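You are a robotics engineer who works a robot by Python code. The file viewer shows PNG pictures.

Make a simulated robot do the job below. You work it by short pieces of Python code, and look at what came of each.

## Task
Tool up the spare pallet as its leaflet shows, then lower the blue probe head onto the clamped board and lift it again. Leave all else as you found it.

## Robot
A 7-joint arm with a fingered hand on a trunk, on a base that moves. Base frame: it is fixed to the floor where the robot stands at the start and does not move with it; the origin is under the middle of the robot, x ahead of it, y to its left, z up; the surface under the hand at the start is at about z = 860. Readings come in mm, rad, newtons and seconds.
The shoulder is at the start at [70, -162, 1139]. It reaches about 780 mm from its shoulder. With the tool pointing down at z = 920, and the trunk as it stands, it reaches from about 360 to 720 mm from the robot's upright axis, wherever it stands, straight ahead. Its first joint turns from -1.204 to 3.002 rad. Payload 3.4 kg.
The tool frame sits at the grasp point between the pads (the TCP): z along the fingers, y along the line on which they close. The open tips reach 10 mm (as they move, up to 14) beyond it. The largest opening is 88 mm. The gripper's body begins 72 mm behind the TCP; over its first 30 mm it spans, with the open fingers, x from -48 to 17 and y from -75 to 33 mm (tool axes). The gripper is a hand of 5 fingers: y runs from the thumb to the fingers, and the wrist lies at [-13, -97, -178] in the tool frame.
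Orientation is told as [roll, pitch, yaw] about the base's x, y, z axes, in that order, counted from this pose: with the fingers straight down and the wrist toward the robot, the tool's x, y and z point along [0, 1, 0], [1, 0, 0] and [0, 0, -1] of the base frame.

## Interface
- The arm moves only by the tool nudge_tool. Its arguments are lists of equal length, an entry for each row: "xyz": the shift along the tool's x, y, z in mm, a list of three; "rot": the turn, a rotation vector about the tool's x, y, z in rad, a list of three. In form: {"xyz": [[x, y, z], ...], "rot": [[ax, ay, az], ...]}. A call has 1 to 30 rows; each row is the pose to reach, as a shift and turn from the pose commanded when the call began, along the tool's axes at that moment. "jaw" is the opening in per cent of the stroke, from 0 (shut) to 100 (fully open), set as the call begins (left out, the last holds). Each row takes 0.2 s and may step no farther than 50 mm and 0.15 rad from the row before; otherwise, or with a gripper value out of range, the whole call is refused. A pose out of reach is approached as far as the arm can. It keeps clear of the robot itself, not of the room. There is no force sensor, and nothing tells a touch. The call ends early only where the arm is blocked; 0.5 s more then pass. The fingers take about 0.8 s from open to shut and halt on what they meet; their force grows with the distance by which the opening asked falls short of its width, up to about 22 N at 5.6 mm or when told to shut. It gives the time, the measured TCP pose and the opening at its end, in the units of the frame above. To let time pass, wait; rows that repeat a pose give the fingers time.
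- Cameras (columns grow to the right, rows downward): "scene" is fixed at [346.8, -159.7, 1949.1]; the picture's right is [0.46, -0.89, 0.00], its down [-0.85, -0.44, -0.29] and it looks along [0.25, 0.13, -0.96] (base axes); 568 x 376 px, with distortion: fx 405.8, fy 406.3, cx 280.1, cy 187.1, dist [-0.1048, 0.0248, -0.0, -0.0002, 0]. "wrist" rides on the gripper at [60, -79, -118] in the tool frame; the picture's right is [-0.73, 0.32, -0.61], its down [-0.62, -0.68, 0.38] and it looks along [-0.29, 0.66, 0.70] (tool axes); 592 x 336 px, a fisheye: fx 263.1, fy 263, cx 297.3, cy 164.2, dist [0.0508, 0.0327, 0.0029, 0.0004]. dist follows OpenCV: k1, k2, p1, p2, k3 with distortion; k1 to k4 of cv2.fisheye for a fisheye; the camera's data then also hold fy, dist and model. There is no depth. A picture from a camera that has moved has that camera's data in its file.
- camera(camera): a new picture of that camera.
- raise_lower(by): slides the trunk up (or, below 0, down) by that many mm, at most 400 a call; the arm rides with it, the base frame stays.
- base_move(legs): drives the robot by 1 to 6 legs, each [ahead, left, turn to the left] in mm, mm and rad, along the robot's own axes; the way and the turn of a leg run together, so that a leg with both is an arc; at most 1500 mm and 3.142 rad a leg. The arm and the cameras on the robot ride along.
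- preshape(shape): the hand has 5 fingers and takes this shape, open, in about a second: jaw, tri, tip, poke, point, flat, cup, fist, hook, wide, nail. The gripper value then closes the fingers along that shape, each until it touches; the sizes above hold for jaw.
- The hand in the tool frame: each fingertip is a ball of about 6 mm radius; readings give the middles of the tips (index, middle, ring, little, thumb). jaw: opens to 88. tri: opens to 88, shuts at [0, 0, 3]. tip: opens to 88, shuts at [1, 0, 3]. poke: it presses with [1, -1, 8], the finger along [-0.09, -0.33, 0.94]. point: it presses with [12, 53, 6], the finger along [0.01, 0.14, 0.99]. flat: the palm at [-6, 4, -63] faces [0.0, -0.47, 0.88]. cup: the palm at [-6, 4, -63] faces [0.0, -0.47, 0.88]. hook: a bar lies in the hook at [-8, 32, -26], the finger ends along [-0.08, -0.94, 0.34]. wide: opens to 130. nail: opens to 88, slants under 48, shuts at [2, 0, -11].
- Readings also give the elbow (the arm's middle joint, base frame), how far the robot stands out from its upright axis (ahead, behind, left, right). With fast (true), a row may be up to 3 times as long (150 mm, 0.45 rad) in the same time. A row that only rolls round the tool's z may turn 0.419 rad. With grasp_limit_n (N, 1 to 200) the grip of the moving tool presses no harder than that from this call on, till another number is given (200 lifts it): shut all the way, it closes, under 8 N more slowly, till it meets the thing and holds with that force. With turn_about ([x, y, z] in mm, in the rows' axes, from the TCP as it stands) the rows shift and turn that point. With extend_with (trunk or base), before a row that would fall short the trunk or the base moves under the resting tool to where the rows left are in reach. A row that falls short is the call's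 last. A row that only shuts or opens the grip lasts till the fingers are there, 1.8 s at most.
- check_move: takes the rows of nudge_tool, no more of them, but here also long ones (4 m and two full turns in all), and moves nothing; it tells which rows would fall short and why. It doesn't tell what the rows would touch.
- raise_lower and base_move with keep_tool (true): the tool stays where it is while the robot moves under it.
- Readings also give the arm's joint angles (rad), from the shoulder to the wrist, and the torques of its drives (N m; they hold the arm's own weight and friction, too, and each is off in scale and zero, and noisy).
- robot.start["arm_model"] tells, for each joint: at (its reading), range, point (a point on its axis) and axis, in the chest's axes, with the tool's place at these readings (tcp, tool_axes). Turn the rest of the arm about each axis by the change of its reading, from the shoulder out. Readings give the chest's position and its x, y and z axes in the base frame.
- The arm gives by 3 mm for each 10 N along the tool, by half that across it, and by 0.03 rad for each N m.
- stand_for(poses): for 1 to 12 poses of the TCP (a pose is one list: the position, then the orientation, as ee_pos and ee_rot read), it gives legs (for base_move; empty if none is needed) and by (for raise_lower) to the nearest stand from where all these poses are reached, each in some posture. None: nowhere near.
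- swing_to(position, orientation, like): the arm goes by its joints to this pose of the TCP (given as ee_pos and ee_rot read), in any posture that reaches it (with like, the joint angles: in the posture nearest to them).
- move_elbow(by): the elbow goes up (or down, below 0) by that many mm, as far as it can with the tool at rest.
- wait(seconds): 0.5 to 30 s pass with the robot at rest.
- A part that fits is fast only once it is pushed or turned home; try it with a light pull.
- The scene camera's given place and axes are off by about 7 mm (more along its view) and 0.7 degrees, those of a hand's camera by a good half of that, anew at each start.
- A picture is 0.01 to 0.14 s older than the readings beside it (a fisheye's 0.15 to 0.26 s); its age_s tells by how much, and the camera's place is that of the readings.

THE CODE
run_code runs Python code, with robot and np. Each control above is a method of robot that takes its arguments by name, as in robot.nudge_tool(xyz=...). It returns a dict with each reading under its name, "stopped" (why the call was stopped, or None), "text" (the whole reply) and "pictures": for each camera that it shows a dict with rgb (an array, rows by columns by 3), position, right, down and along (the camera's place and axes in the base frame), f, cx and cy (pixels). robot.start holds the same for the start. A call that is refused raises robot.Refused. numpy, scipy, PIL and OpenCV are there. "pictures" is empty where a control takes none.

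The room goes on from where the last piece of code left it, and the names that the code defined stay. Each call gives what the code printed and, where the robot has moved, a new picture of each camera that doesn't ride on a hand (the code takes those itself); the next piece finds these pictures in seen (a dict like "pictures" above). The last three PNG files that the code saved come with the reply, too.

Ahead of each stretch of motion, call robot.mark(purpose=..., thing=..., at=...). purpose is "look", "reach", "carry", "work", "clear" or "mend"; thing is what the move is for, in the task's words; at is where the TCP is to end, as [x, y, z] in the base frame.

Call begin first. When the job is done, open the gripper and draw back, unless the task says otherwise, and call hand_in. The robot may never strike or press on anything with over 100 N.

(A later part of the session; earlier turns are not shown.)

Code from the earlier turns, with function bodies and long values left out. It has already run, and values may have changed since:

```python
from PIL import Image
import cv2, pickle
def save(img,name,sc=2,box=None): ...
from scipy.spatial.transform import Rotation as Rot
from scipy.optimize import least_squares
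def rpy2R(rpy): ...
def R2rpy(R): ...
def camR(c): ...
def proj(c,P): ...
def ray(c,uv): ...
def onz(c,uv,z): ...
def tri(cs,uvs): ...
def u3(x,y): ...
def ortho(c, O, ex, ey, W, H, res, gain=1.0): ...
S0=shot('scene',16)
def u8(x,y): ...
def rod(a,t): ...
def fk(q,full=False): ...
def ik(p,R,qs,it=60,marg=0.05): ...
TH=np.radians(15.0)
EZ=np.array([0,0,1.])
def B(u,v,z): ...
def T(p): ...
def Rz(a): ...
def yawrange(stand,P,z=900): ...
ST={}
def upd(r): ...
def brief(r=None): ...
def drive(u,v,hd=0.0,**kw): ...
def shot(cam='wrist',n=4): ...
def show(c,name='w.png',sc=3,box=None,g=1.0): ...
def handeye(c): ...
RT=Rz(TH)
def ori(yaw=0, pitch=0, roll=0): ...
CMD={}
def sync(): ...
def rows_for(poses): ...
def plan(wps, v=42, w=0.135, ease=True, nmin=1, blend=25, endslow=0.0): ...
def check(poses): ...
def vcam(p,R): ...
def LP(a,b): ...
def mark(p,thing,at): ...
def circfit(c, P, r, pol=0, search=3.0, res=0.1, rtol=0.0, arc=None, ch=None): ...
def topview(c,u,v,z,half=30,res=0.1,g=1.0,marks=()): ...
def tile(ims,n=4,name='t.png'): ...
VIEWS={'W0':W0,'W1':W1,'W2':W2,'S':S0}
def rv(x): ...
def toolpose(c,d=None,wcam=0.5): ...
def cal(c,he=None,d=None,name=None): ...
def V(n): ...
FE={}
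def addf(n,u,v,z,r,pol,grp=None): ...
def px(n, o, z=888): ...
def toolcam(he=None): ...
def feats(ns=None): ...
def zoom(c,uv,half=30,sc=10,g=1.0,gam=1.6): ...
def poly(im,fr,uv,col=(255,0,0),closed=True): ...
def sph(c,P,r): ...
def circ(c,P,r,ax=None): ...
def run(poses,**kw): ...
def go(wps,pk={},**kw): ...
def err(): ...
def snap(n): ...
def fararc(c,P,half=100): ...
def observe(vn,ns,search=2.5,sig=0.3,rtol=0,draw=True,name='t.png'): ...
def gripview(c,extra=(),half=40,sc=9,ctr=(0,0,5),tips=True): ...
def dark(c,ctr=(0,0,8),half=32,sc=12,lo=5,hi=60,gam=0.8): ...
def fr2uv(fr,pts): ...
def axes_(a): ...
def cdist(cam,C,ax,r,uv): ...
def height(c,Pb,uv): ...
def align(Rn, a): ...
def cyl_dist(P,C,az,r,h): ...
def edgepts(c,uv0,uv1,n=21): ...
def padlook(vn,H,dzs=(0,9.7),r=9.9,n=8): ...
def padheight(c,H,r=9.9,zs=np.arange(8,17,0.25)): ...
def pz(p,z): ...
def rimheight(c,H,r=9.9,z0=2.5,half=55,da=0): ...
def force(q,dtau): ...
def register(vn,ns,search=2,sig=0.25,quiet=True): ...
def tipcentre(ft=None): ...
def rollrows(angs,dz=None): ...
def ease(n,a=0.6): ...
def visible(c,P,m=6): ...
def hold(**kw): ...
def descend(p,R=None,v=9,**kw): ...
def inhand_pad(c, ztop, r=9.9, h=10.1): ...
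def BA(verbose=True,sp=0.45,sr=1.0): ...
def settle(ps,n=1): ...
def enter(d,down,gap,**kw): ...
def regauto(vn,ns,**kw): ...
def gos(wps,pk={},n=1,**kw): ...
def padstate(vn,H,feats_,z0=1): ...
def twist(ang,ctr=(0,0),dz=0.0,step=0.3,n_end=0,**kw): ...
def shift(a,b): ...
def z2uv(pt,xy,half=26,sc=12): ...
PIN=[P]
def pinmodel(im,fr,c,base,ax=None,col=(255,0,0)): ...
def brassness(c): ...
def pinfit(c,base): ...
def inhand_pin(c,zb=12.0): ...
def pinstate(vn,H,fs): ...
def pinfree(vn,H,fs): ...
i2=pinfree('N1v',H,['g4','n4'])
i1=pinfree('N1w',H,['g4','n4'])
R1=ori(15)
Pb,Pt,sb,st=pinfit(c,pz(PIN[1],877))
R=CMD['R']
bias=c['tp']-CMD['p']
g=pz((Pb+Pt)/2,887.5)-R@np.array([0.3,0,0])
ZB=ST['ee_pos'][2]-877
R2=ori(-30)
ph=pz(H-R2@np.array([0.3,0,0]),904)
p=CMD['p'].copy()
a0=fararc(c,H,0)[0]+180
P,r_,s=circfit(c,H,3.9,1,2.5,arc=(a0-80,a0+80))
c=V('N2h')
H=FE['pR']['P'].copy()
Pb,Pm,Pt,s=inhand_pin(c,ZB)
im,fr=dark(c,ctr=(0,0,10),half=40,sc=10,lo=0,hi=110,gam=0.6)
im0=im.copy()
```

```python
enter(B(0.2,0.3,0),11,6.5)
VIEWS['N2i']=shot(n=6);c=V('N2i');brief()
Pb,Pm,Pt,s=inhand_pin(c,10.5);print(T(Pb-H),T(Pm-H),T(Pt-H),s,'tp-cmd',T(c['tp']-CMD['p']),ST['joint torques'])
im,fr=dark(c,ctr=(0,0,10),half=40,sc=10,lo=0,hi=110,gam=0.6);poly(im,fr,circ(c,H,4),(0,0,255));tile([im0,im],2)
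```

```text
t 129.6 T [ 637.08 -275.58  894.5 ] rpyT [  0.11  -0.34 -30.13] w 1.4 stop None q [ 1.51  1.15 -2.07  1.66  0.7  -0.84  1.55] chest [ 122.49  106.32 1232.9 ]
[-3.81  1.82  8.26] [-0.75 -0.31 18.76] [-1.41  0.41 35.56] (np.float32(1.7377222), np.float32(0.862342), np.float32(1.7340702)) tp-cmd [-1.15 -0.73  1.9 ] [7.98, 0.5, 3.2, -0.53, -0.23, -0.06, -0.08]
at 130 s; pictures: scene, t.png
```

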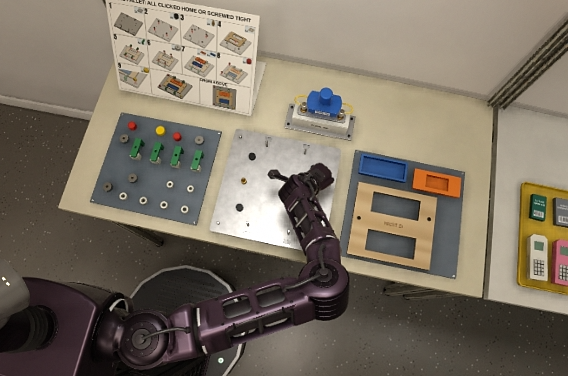

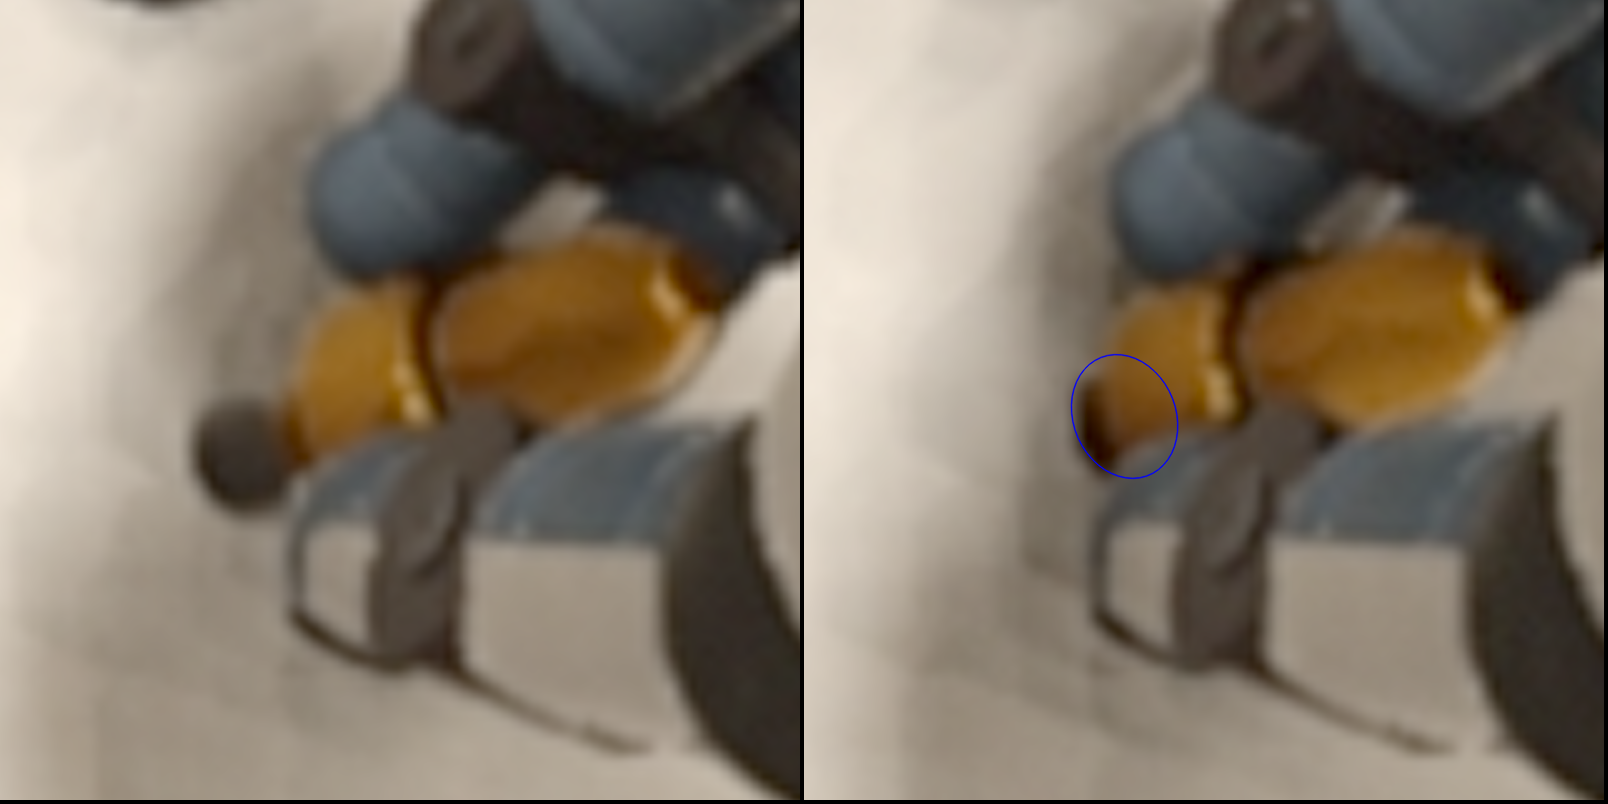

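```python
mark('work','brass pin 2',pz(H,895))
p=CMD['p']+B(0.4,0.3,0);R=CMD['R']
run([(pz(p,890.5),R),(pz(p,888),R),(pz(p,886.5),R)],grasp_limit_n=5)
brief()
assert ST['ee_pos'][2]<892
p=pz(H-R@np.array([0.3,0,0])+B(0.5,0.5,0),0)
run(settle([(pz(p,889),R),(pz(p,891),R),(pz(p,897),R),(pz(p,902),R)],2),jaw=24)
addf('padFR',*T(FE['hFR']['P'])[:2],888.2,9.9,1);FE['padFR']['far']=True
cc=V('N2h');FE['padFR']['P']=circfit(cc,FE['padFR']['P'],9.9,1,2,arc=fararc(cc,FE['padFR']['P']))[0];print(T(FE['padFR']['P']))
i1=pinfree('N2u',H,['padFR']);tile([i1],1)
```

```text
t 130.5 T [ 638.81 -273.76  891.  ] rpyT [  0.    -0.4  -30.01] w 5.2 stop None q [ 1.5   1.14 -2.07  1.65  0.69 -0.84  1.56] chest [ 121.94  106.98 1231.9 ]
[ 678.45 -267.01  888.2 ]
reg N2u [-1.05 -0.26 -0.45 -0.07  0.15  0.02] res [-0.02  0.15]
t 131.9 T [ 638.92 -274.52  903.4 ] rpyT [ -0.06  -0.23 -30.18] w 21.7 stop None q [ 1.56  1.16 -2.1   1.67  0.72 -0.85  1.54] chest [ 122.74  106.87 1232.7 ]
proud [4.9, 4.72] tp [ 637.47 -274.81  903.39] tp-cmd [-1.42 -0.98  1.39] [9.71, -0.71, 4.12, -0.59, -0.44, 0.1, -0.01] [[7.9, 15.6, 3.5], [-7.9, 16.8, 2.9], [0.2, -18.3, 3.4]]
at 132 s; pictures: scene, t.png
```

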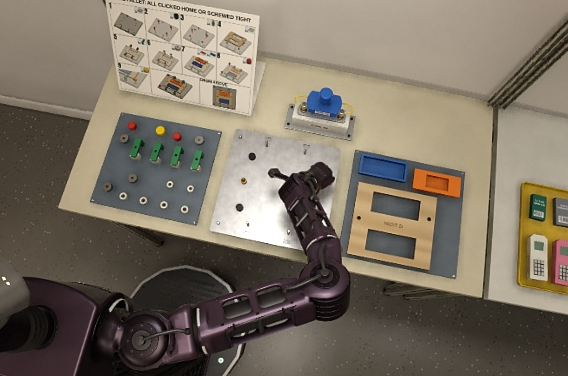

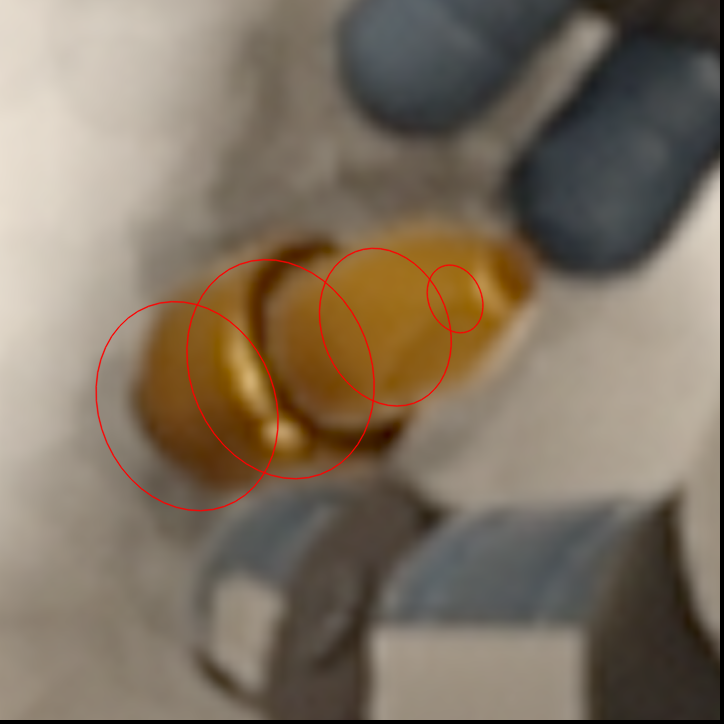

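```python
p=p+B(0.4,0.3,0)
hold(jaw=0,grasp_limit_n=8)
run(settle([(pz(p,899),R),(pz(p,895),R),(pz(p,891),R),(pz(p,887),R),(pz(p,884.5),R)]))
i1=pinfree('N2v',H,['padFR'])
run(settle([(pz(p,890),R),(pz(p,895),R),(pz(p,898),R),(pz(p,900),R)],2),grasp_limit_n=4)
i2=pinfree('N2w',H,['padFR']);tile([i1,i2],2)
```

```text
reg N2v [-0.55 -0.05 -0.38 -0.04  0.1   0.04] res [-0.04  0.09]
t 134.7 T [ 638.68 -274.25  895.5 ] rpyT [  0.23  -0.86 -30.13] w 2.7 stop None q [ 1.52  1.14 -2.09  1.65  0.69 -0.83  1.57] chest [ 118.34  107.84 1232.3 ]
proud [0.78, -1.02] tp [ 637.85 -274.42  895.16] tp-cmd [-1.45 -0.88 10.66] [1.96, -1.29, -1.05, 1.3, 1.13, 0.55, -0.05] [[6.9, 6.2, 2.4], [-8.8, 4.7, 1.3], [0.2, -8.0, 3.6]]
reg N2w [-0.61  0.85 -1.   -0.03  0.19  0.19] res [-0.17  0.07]
t 136.8 T [ 638.44 -274.39  900.3 ] rpyT [  0.06  -0.23 -30.18] w 0.0 stop None q [ 1.54  1.15 -2.08  1.67  0.72 -0.85  1.54] chest [ 123.67  105.69 1231.3 ]
proud [1.05, 0.5] tp [ 637.76 -274.15  899.56] tp-cmd [-1.53 -0.62 -0.44] [12.98, 0.35, 6.43, -0.89, -0.93, 0.19, 0.02] [[6.8, 7.0, 3.7], [-6.6, 5.1, 2.9], [0.1, -8.3, 3.2]]
at 137 s; pictures: scene, t.png
```

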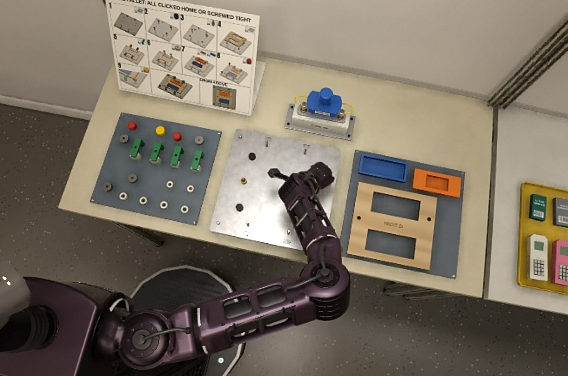

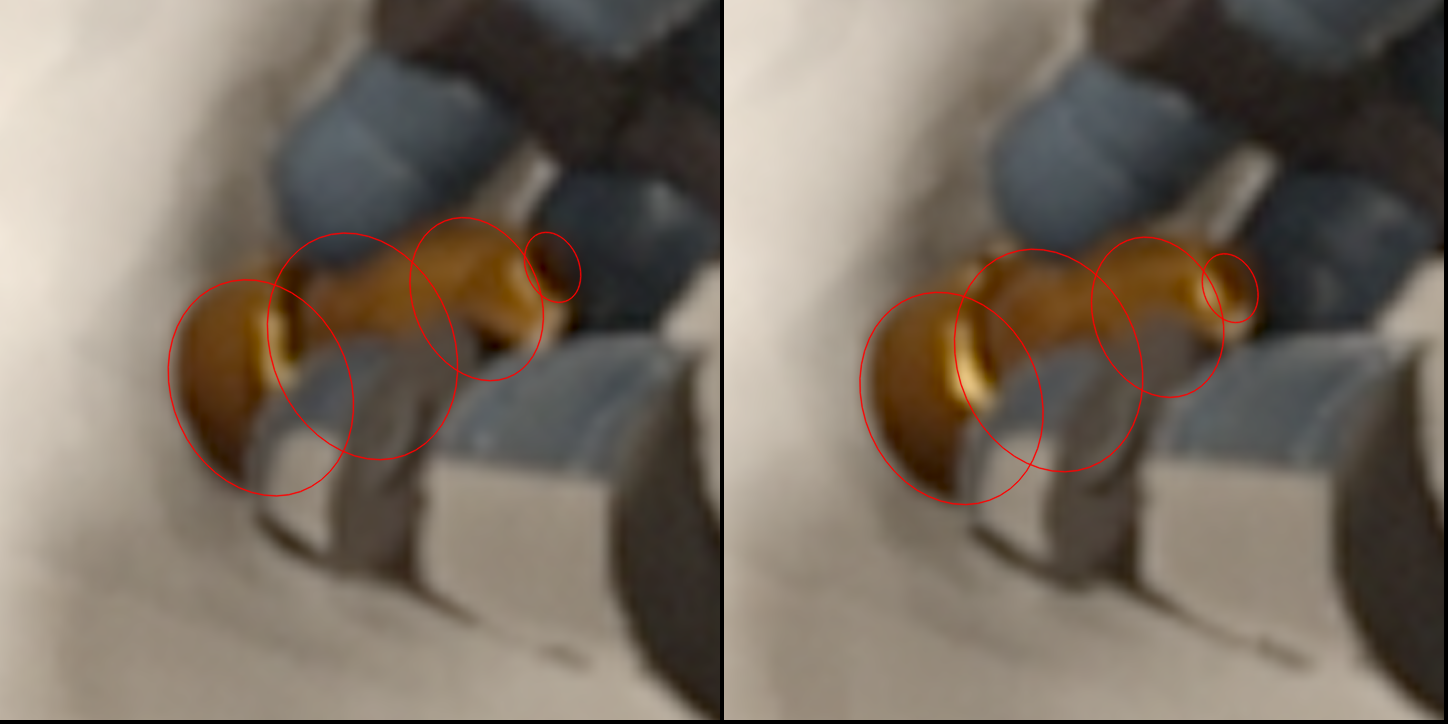

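```python
S3=shot('scene',12);cs=cal(S0)
for nm,obs in {'holeL':[('S',(1077,653)),('P3c',(986,199)),('N2h',(1248,917))],'holeR':[('S',(1287,657)),('P3c',(1036,17))]}.items():
    P,e=tri([cs if k=='S' else V(k) for k,_ in obs],[u3(*o) for _,o in obs]);print(nm,T(P),e)
tile([topview(cs,600,-530,888,175,0.42),topview(V('P3c'),600,-530,888,175,0.42)],2)
show(V('P3c'),'w.png',7,(220,0,420,150))
```

```text
holeL [ 564.15 -412.75  896.53] [0.11341469389169674, 1.7583362417558959, 1.9348241170462541]
holeR [ 598.84 -598.62  899.99] [0.5164624488522207, 0.9368384524531751]
at 137 s; pictures: t.png, w.png
```

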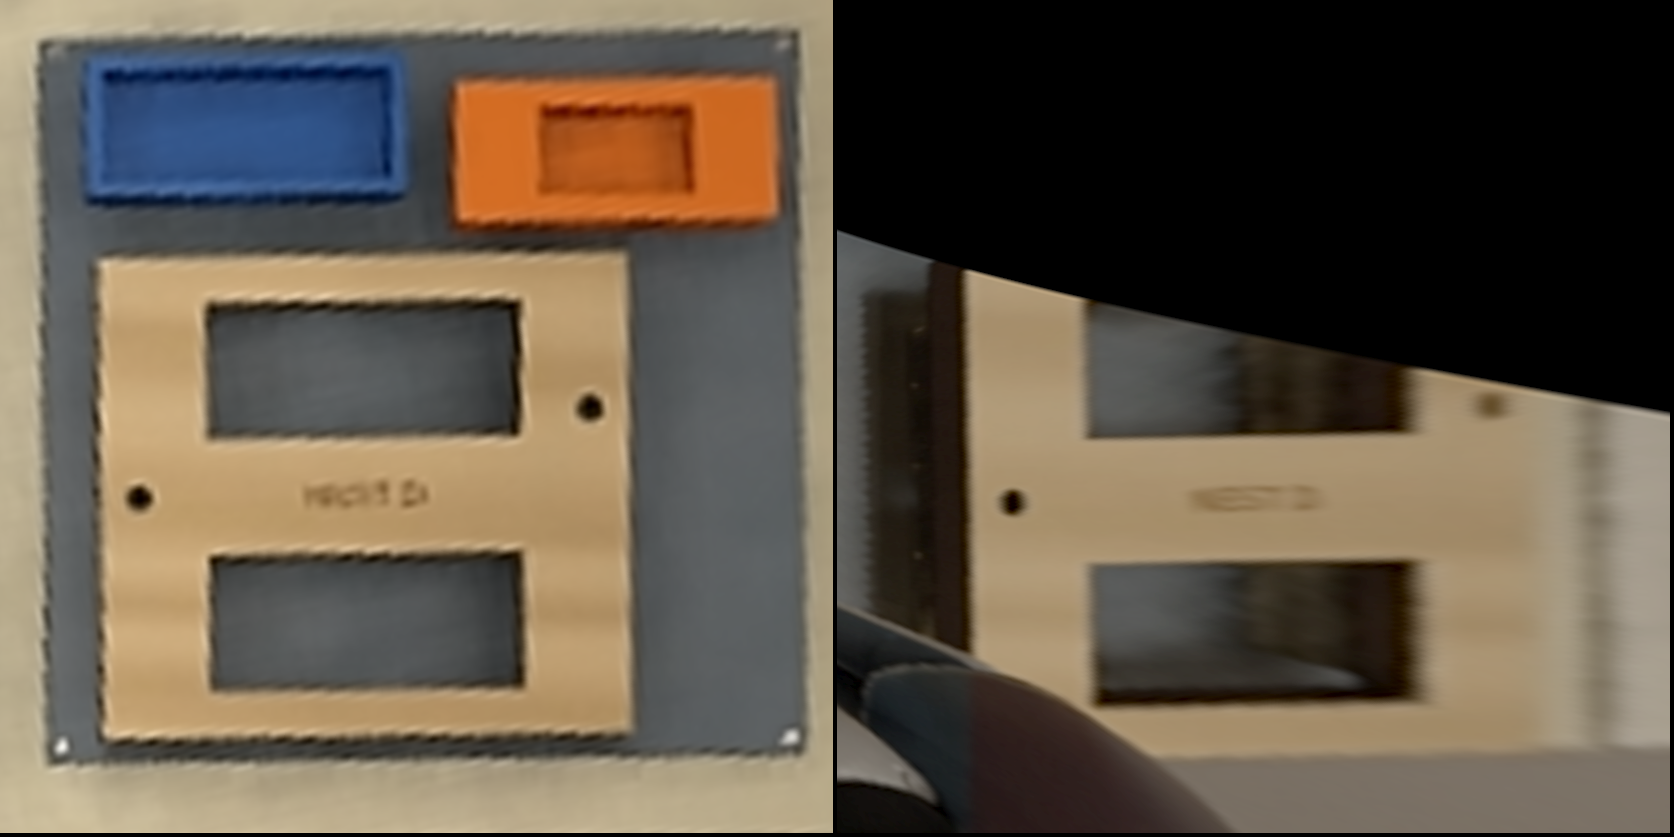

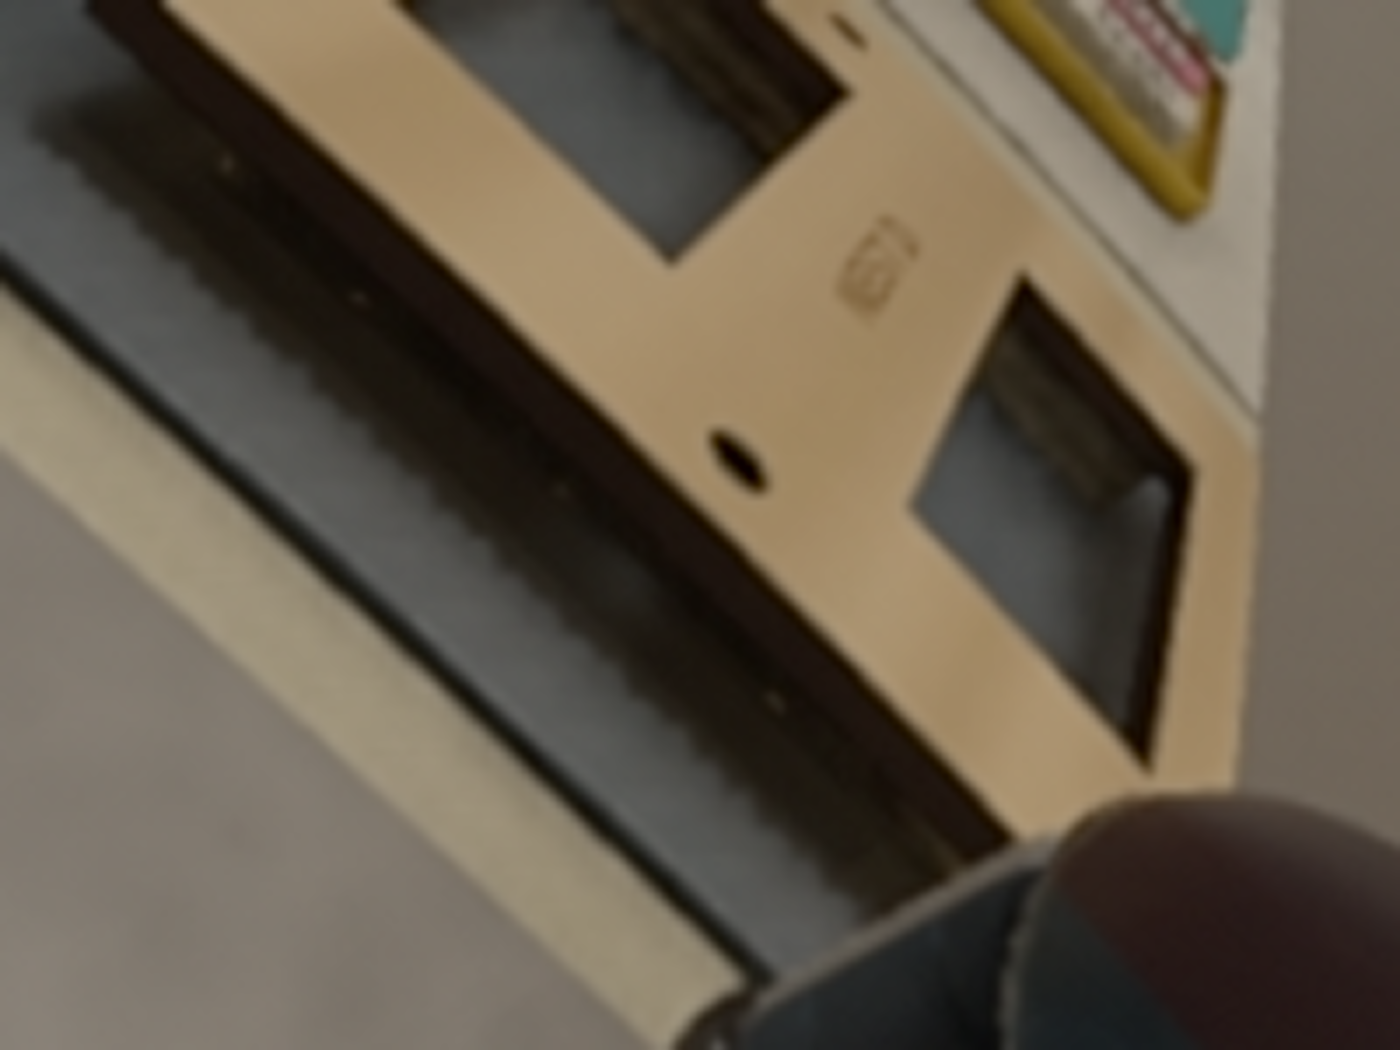

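```python
p=CMD['p'].copy();R=CMD['R']
g=B(566,-507,895);R1=ori(0.9)
wps=[(pz(g,950)+B(15,50,0),R1),(pz(g,935),R1),(pz(g,895),R1)]
print(check(plan([(pz(p,945),R)]+wps)))
```

```text
every row is in reach
fingertips at the last pose, as now bent (base frame): [[682.0, -335.0, 892.0], [684.0, -349.0, 893.0], [679.0, -365.0, 949.0], [680.0, -374.0, 953.0], [668.0, -346.0, 893.0]]
at 137 s; pictures: scene
```

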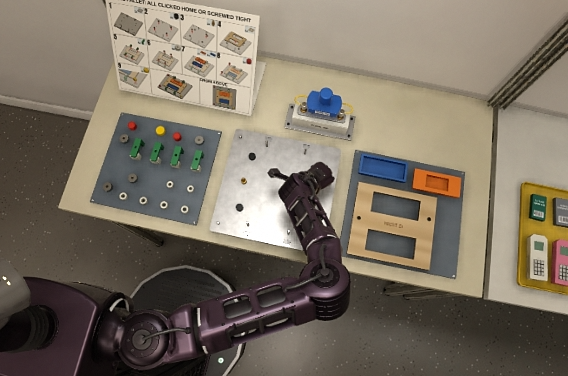

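```python
mark('clear','brass pin 2',pz(p,930))
run([(pz(p,900.5),R),(pz(p,903),R),(pz(p,911),R)],jaw=34)
mark('reach','nest board',g)
go([(pz(p,942)+B(-3,-10,0),R),(pz(g,950)+B(10,40,0),R1),(pz(g,940),R1)],pk=dict(blend=18))
r=upd(robot.preshape(shape='jaw'));brief();print(ST['fingertips'])
c=snap('B1');show(c)
tile([topview(c,590,-500,897,150,0.3)],1)
```

```text
t 143.1 T [ 565.09 -507.55  941.2 ] rpyT [-0.23 -0.17  0.99] w 82.2 stop None q [ 1.36  1.34 -1.86  0.74  2.48 -0.75 -1.  ] chest [ 122.07  105.5  1232.1 ]
[[5.1, 48.1, 2.6], [-9.5, 48.3, 3.7], [-23.5, 45.4, 2.1], [-36.5, 40.4, -12.3], [-0.3, -50.4, 1.5]]
at 143 s; pictures: scene, w.png, t.png
```

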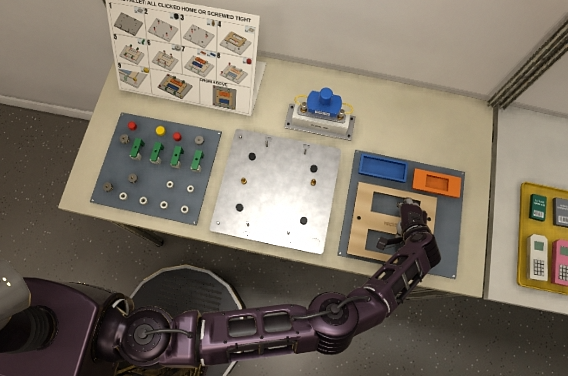

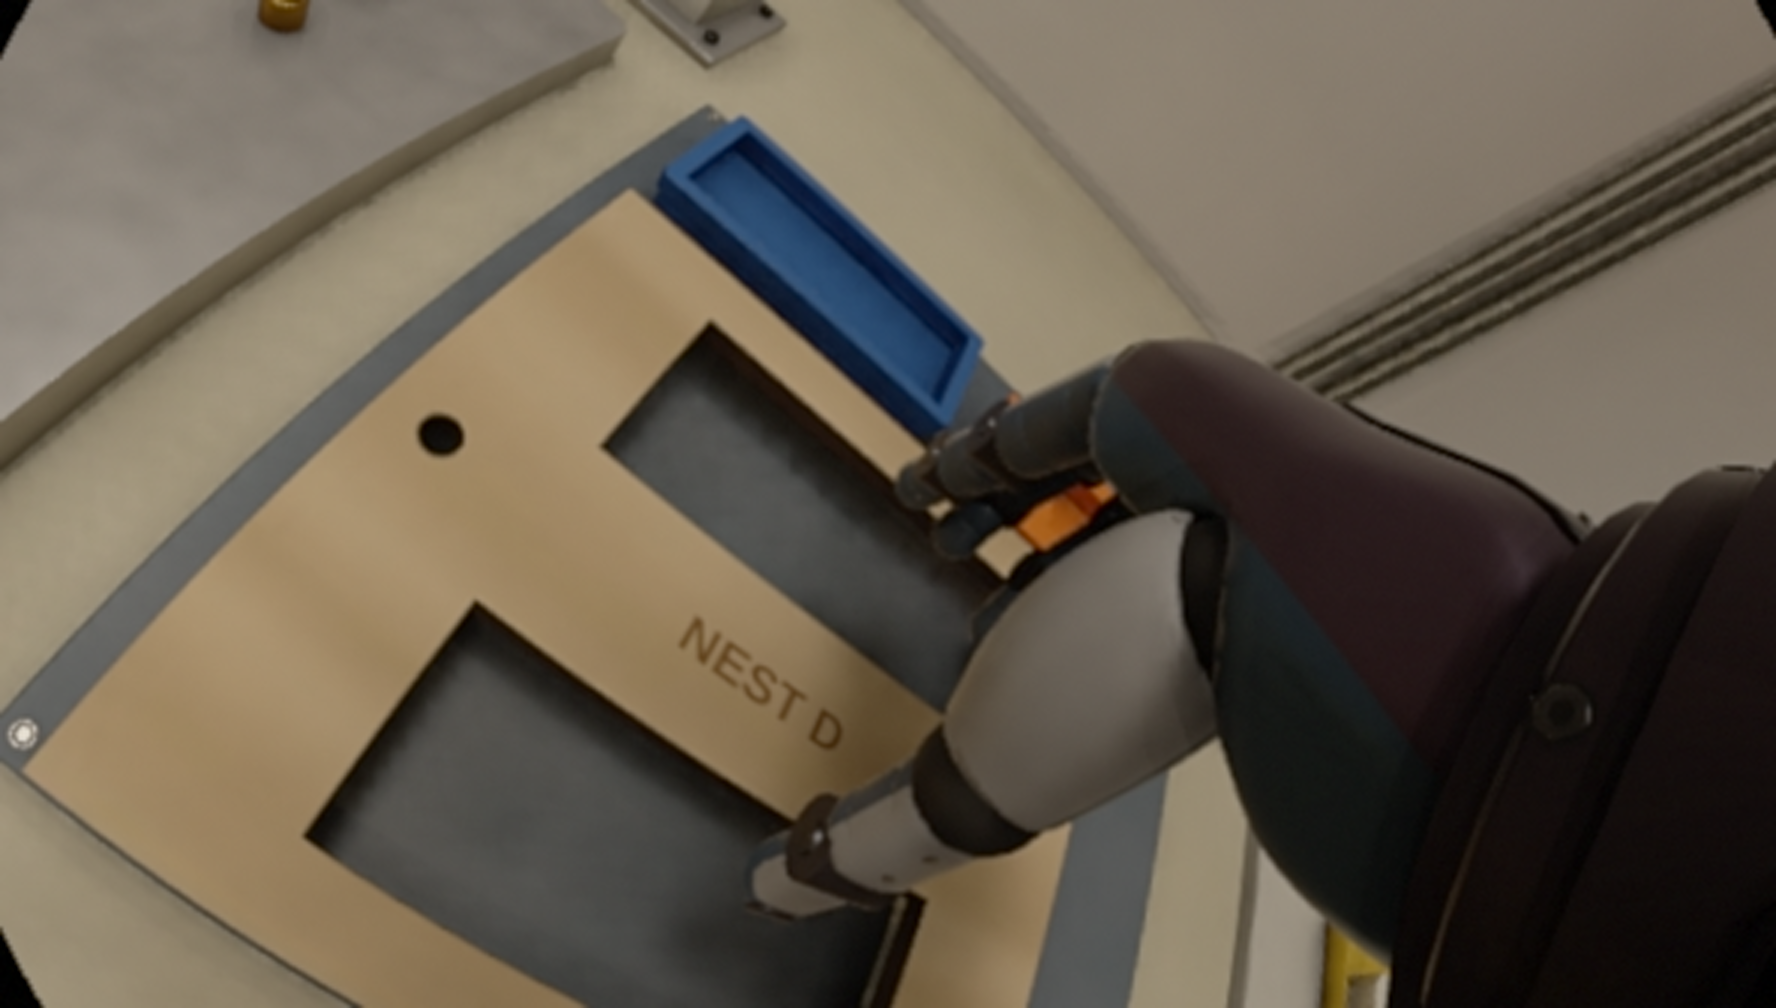

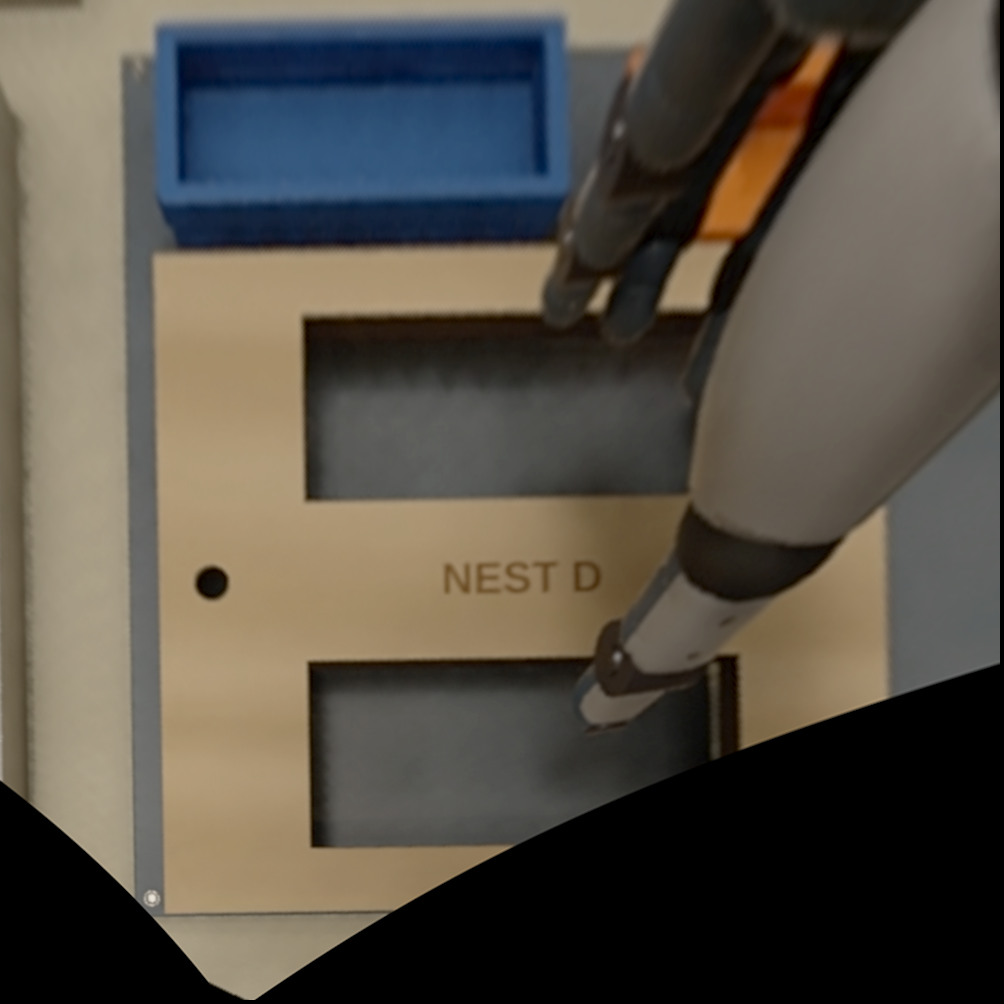

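```python
addf('nhL',564.5,-413.5,897,5.2,1)
ims=[]
for k,sg in(('B1',0.2),('P3c',0.3),('N2h',0.3)): ims+=observe(k,['nhL'],search=5,sig=sg,rtol=0.8 if k=='B1' else 0)
FE['nhL']['obs']['S']=(u3(1077,653),0.4)
BA();feats(['nhL']);c=V('B1');ZN=FE['nhL']['P'][2]
def edgefit(c,A,Bp,pol,search=3,n=12,ch=None):
    # A,Bp base points; pol=+1: brighter on the left of A->B (seen from above)
    img=np.sqrt(c['rgbf'].mean(2)+2) if ch is None else c['rgbf']@np.array(ch,np.float32)
    d=(Bp-A)/np.linalg.norm(Bp-A);nrm=np.cross(EZ,d);nrm/=np.linalg.norm(nrm);out=[]
    offs=np.arange(-search,search+1e-6,0.05);L=np.linalg.norm(Bp-A)
    for t in (np.arange(n)+0.5)/n:
        P=A+(Bp-A)*t
        if not visible(c,P,3) and c['model']=='fisheye' and not c.get('nomask'): continue
        Q=P+offs[:,None,None]*nrm+np.linspace(-L/n/2,L/n/2,5)[None,:,None]*d
        uv=proj(c,Q.reshape(-1,3)).astype(np.float32)
        s=cv2.remap(img.astype(np.float32),uv[None,:,0],uv[None,:,1],cv2.INTER_CUBIC).reshape(len(offs),5).mean(1)
        k=int(round(0.6*np.linalg.norm(P-c['position'])/c['f']/0.05));g=np.zeros(len(s));g[k:-k]=(s[2*k:]-s[:-2*k])*pol
        i=g.argmax();out.append(P+offs[i]*nrm)
    return np.array(out)
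def nestpt(pose,a,b,z): return B(pose[0],pose[1],z)+Rz(np.radians(pose[2]))@B(a,b,0)
pose=[566,-507,0.9]
E={'barFar':((24,62),(24,-30),-1),'barNear':((-24,-30),(-24,62),-1),'winFarTop':((79,-30),(79,62),-1),'winNearBot':((-80,62),(-80,10),-1),'winL1':((76,65),(28,65),1),'winL2':((-28,65),(-76,65),1),'left':((-95,110),(95,110),-1),'far':((99,105),(99,0),-1),'near':((-99,50),(-99,105),-1),'winR':((-28,-65),(-50,-65),-1),'right':((-5,-110),(-30,-110),-1)}
c2=dict(c);c2['nomask']=True
for k,(a,b,pol) in E.items():
    best=None
    for pl in(1,-1):
        pts=edgefit(c2,nestpt(pose,*a,ZN),nestpt(pose,*b,ZN),pl,ch=[1,0,-1],n=6)
        loc=(T(pts)[:,:2]-pose[:2])@Rz(np.radians(pose[2]))[:2,:2];ax=0 if a[0]==b[0] else 1
        if best is None or loc[:,ax].std()<best.std(): best=loc[:,ax]
    print(k,best)
```

```text
B1 nhL d [0.73 0.02] r 4.81 s 2.73
P3c nhL d [1.11 3.31] r 5.2 s 1.88
N2h nhL d [1.35 3.68] r 5.2 s 2.06
he [ 1.78  1.63  0.81 -3.47 -6.36 -1.89] sd [0.28 0.28 0.42 1.08 1.03 0.99]
bad {'tips': 0.56} last B1 [-0.28  0.01 -0.11 -0.05  0.05  0.12]
nhL [ 565.5  -413.07  895.55] r 5.2 sd [0.35 0.46 0.56]
barFar [25.1  25.5  25.5  25.2  25.45 25.4 ]
barNear [-21. -21. -21. -21. -21. -21.]
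winFarTop [81.25 81.45 80.95 81.35 80.65 80.9 ]
winNearBot [-79.6  -79.65 -79.85 -79.8  -79.65 -79.7 ]
winL1 [68. 68. 68. 68. 68. 68.]
winL2 [65.   65.25 65.1  65.15 65.05 65.1 ]
left [109.8  110.   109.95 110.   110.15 110.05]
far [96. 96. 96. 96. 96. 96.]
near [-98.65 -98.7  -98.7  -98.7  -98.75 -98.7 ]
winR [-62. -62. -62. -62. -62. -62.]
right [-107. -107. -107. -107. -107. -107.]
at 143 s; pictures: none, as the robot has not moved
```

```python
R=ori(0.9);bias=c['tp']-CMD['p'];g=B(566.7,-506,892.8)
descend(g-bias*[0.7,0.7,0],R,v=16,jaw=78)
hold(jaw=0,grasp_limit_n=22);brief();print(ST['fingertips']);tau0=np.array(ST['joint torques']);zg=ST['ee_pos'][2]
H=(FE['pL']['P']+FE['pR']['P'])/2
mark('carry','nest board',B(601,-180,896))
p=CMD['p'].copy()
run(settle(plan([(p+[0,0,45],R)],v=12),2));brief();print(ST['fingertips'],force(ST['joint angles'],np.array(ST['joint torques'])-tau0))
VIEWS['B2']=shot(n=6);c=V('B2');show(c)
tile([topview(c,590,-480,c['tp'][2]+ZN-zg,130,0.3)],1)
```

```text
t 145.9 T [ 566.6  -504.23  895.  ] rpyT [-0.23 -0.17  0.99] w 47.1 stop None q [ 1.09  1.24 -1.65  0.58  2.59 -0.75 -1.13] chest [ 122.12  106.11 1231.5 ]
[[5.4, 27.9, 4.0], [-8.5, 29.6, 4.3], [-22.9, 27.8, 0.1], [-35.7, 23.4, -9.5], [0.2, -32.4, 3.0]]
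t 147.9 T [ 566.31 -505.7   939.1 ] rpyT [-0.23 -0.17  0.99] w 37.1 stop None q [ 1.25  1.35 -1.68  0.75  2.38 -0.77 -0.96] chest [ 122.24  105.77 1231.5 ]
[[5.1, 27.5, 3.0], [-9.1, 26.7, 3.4], [-22.7, 27.0, 0.5], [-36.5, 21.7, -10.2], [0.9, -29.0, 2.6]] [-3.39 -0.51  1.68]
at 148 s; pictures: scene, w.png, t.png
```

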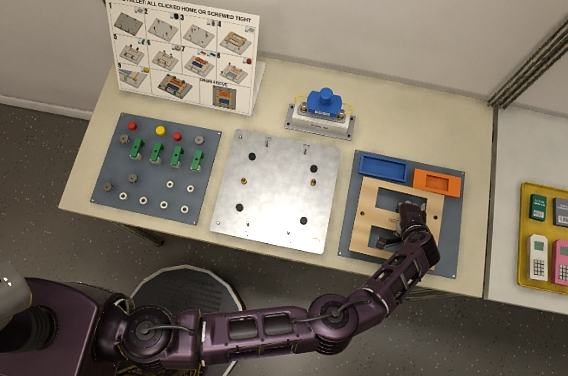

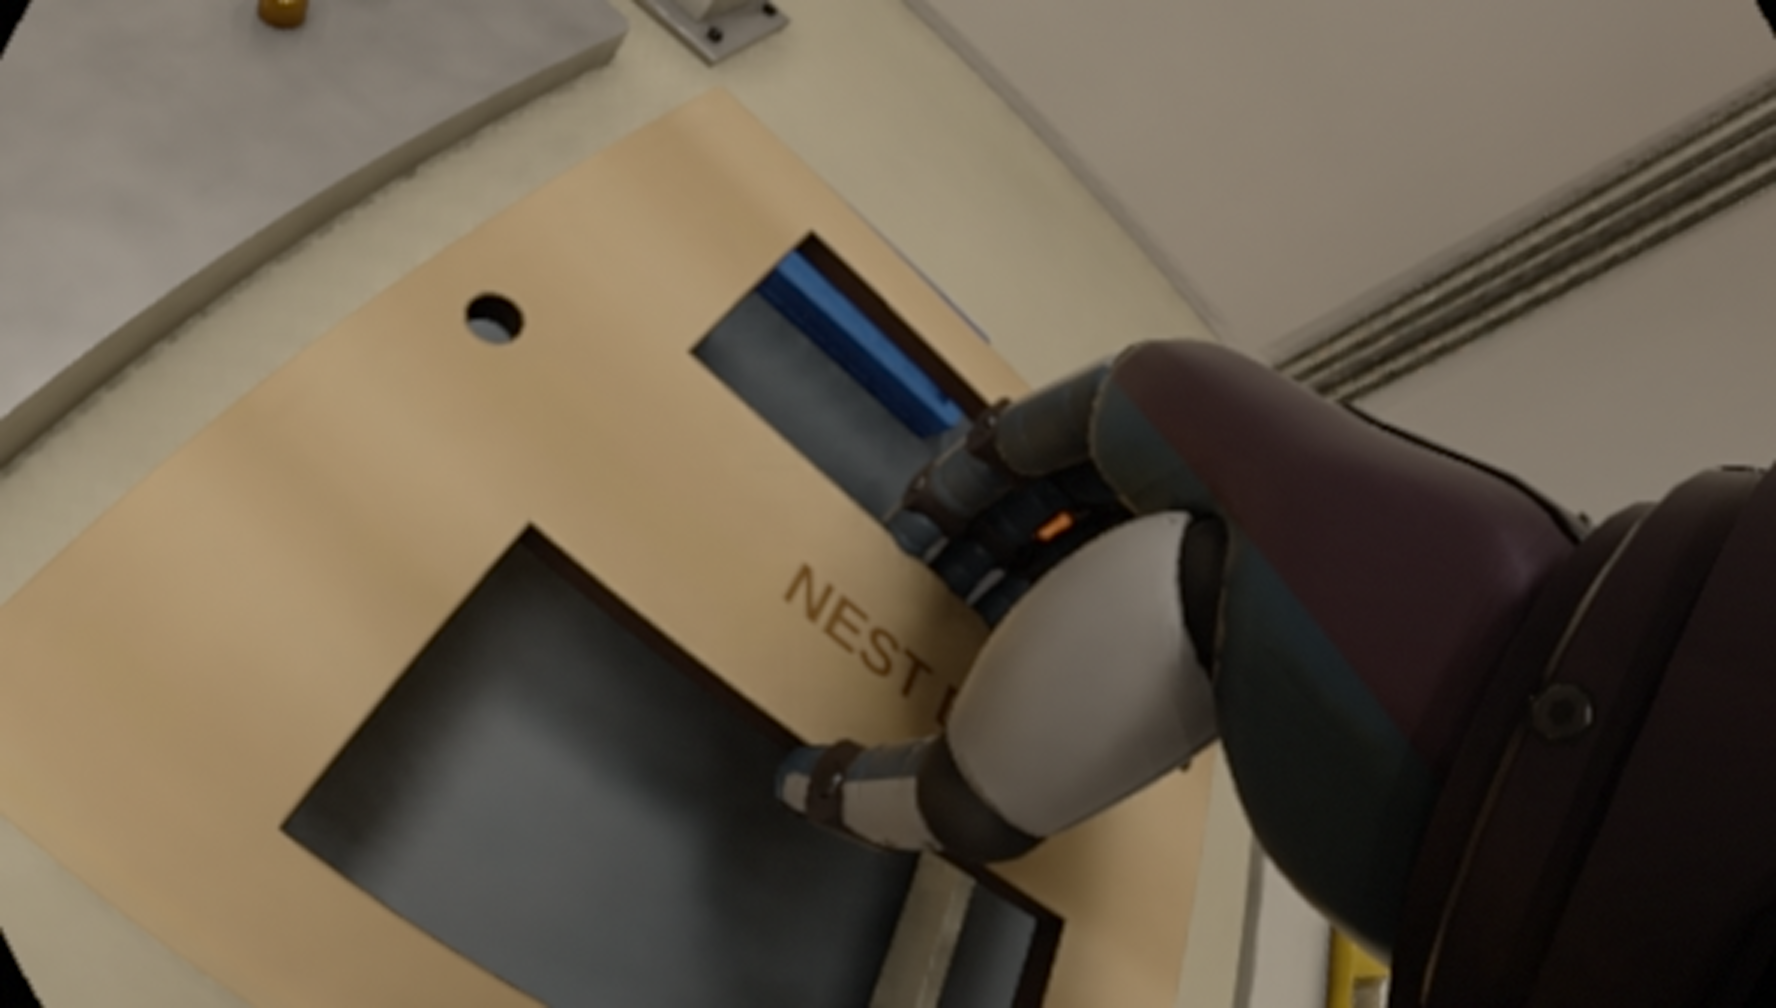

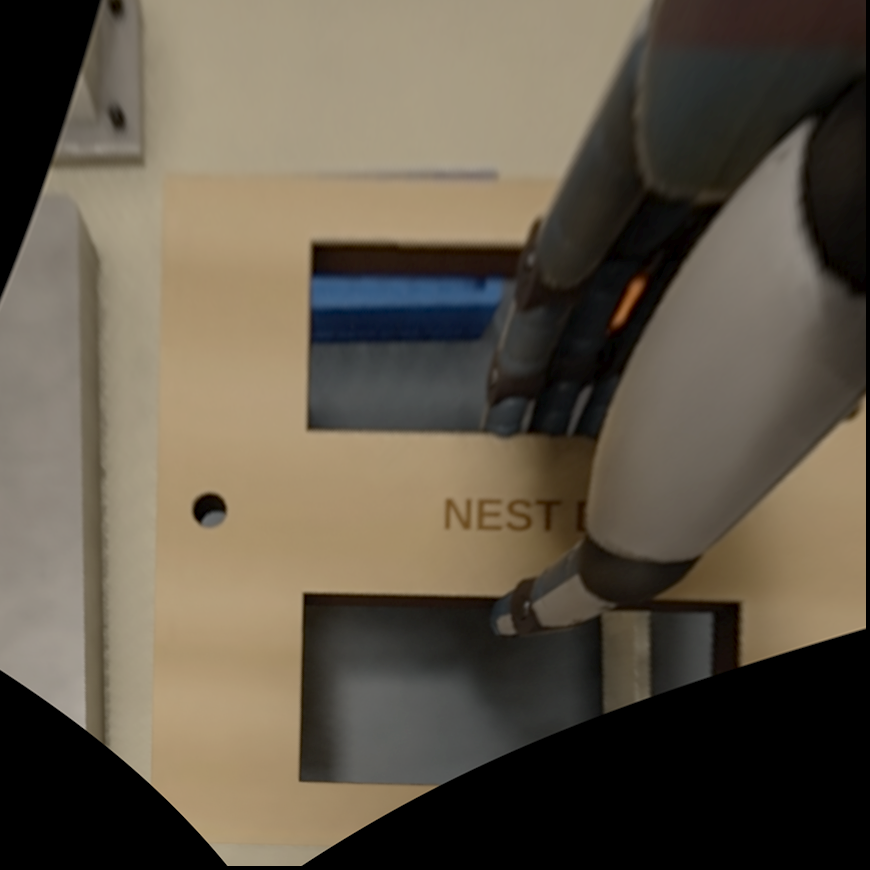

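```python
WOOD=[1,0,-1]
# edges: (A,B) local, wood lies on the left of A->B
NE=[((24.7,-25),(24.7,62)),((-24.7,62),(-24.7,18)),((80.4,62),(80.4,12)),((-80.4,25),(-80.4,62)),((28,65),(77,65)),((-77,65),(-28,65)),((-28,-65),(-42,-65)),((-24.7,-35),(-24.7,-62))]
def fitboard(c,C,Rb,edges,circles=(),ch=WOOD,search=3,it=2,prior=(3,0.03),n=6,draw=None):
    # C centre of top face, Rb axes (a,b,up) in base frame
    c2=dict(c);c2['nomask']=True
    for _ in range(it):
        obs=[]
        for A,Bq,*pl in edges:
            PA=C+Rb@np.r_[A,0][:3];PB=C+Rb@np.r_[Bq,0][:3]
            pts=edgefit(c2,PA,PB,pl[0] if pl else 1,search=search,n=n,ch=ch)
            for P in pts:
                uv=proj(c,P)[0]
                if 3<uv[0]<589 and 3<uv[1]<333: obs.append((np.r_[A,0][:3],np.r_[Bq,0][:3],(P-c['position'])/np.linalg.norm(P-c['position']),P))
        cobs=[]
        for ctr,r_,pol in circles:
            P,_,s=circfit(c,C+Rb@np.r_[ctr,0][:3],r_,pol,search,ch=None if ch is None else list(np.array(ch)*0.05));cobs.append((np.r_[ctr,0][:3],proj(c,P)[0]))
        C0,Rb0=C,Rb
        def res(x):
            Rr=rv(x[3:])@Rb0;Cc=C0+x[:3];o=[]
            for A,Bq,d,_ in obs:
                nn=np.cross(Cc+Rr@A-c['position'],Rr@(Bq-A));o.append(nn@d/np.linalg.norm(nn)*c['f']/0.3)
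            for ctr,uv in cobs: o+=list((proj(c,Cc+Rr@ctr)[0]-uv)/0.15)
            return np.r_[o,x[2]/prior[0],x[3:5]/prior[1]]
        r=least_squares(res,np.zeros(6),x_scale=[1,1,1,.01,.01,.01],loss='soft_l1',f_scale=1.5);C=C0+r.x[:3];Rb=rv(r.x[3:])@Rb0;search=min(search,1.8)
    rms=np.sqrt(np.mean((r.fun[:len(obs)]*0.3)**2))
    print('board',T(C),'rpy',np.degrees(Rot.from_matrix(RT.T@Rb).as_euler('xyz')),'rms',round(rms,2),'med',round(np.median(np.abs(r.fun[:len(obs)]))*0.3,2),len(obs))
    return C,Rb
NEp=[(a,b,1) for a,b in NE]
# sign check of each edge: wood on the left
NEp=[((24.7,-0),(24.7,62),1),((-24.7,62),(-24.7,18),1),((80.4,62),(80.4,12),1),((-80.4,25),(-80.4,62),1),((28,65),(77,65),1),((-77,65),(-28,65),1),((-28,-65),(-42,-65),1),((-24.7,-35),(-24.7,-62),1)]
C,Rb=fitboard(c,B(566,-507,c['tp'][2]+ZN-zg),Rz(TH-0.015),NEp,[((0,94),5.0,1)])
CT=c['tR'].T@(C-c['tp']);RbT=c['tR'].T@Rb;print(CT)
def drawboard(c,C,Rb,edges,name='t.png',circles=()):
    im=np.ascontiguousarray(cv2.resize(np.clip(255*(c['rgbf']/255)**(1/1.4),0,255).astype(np.uint8),None,fx=3,fy=3,interpolation=cv2.INTER_CUBIC));fr=np.array([-1/3,-1/3,3])
    for A,Bq,*_ in edges: poly(im,fr,proj(c,[C+Rb@(np.r_[A,0][:3]*(1-t)+np.r_[Bq,0][:3]*t) for t in np.linspace(0,1,12)]),closed=False)
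    for P,r_ in circles: poly(im,fr,circ(c,P,r_),(0,255,0))
    Image.fromarray(im).save(name)
drawboard(c,C,Rb,NEp)
```

```text
board [ 564.72 -506.45  940.74] rpy [ 0.08  0.32 -1.25] rms 0.41 med 0.3 48
[ 0.01 -0.91 -1.37]
at 148 s; pictures: t.png
```

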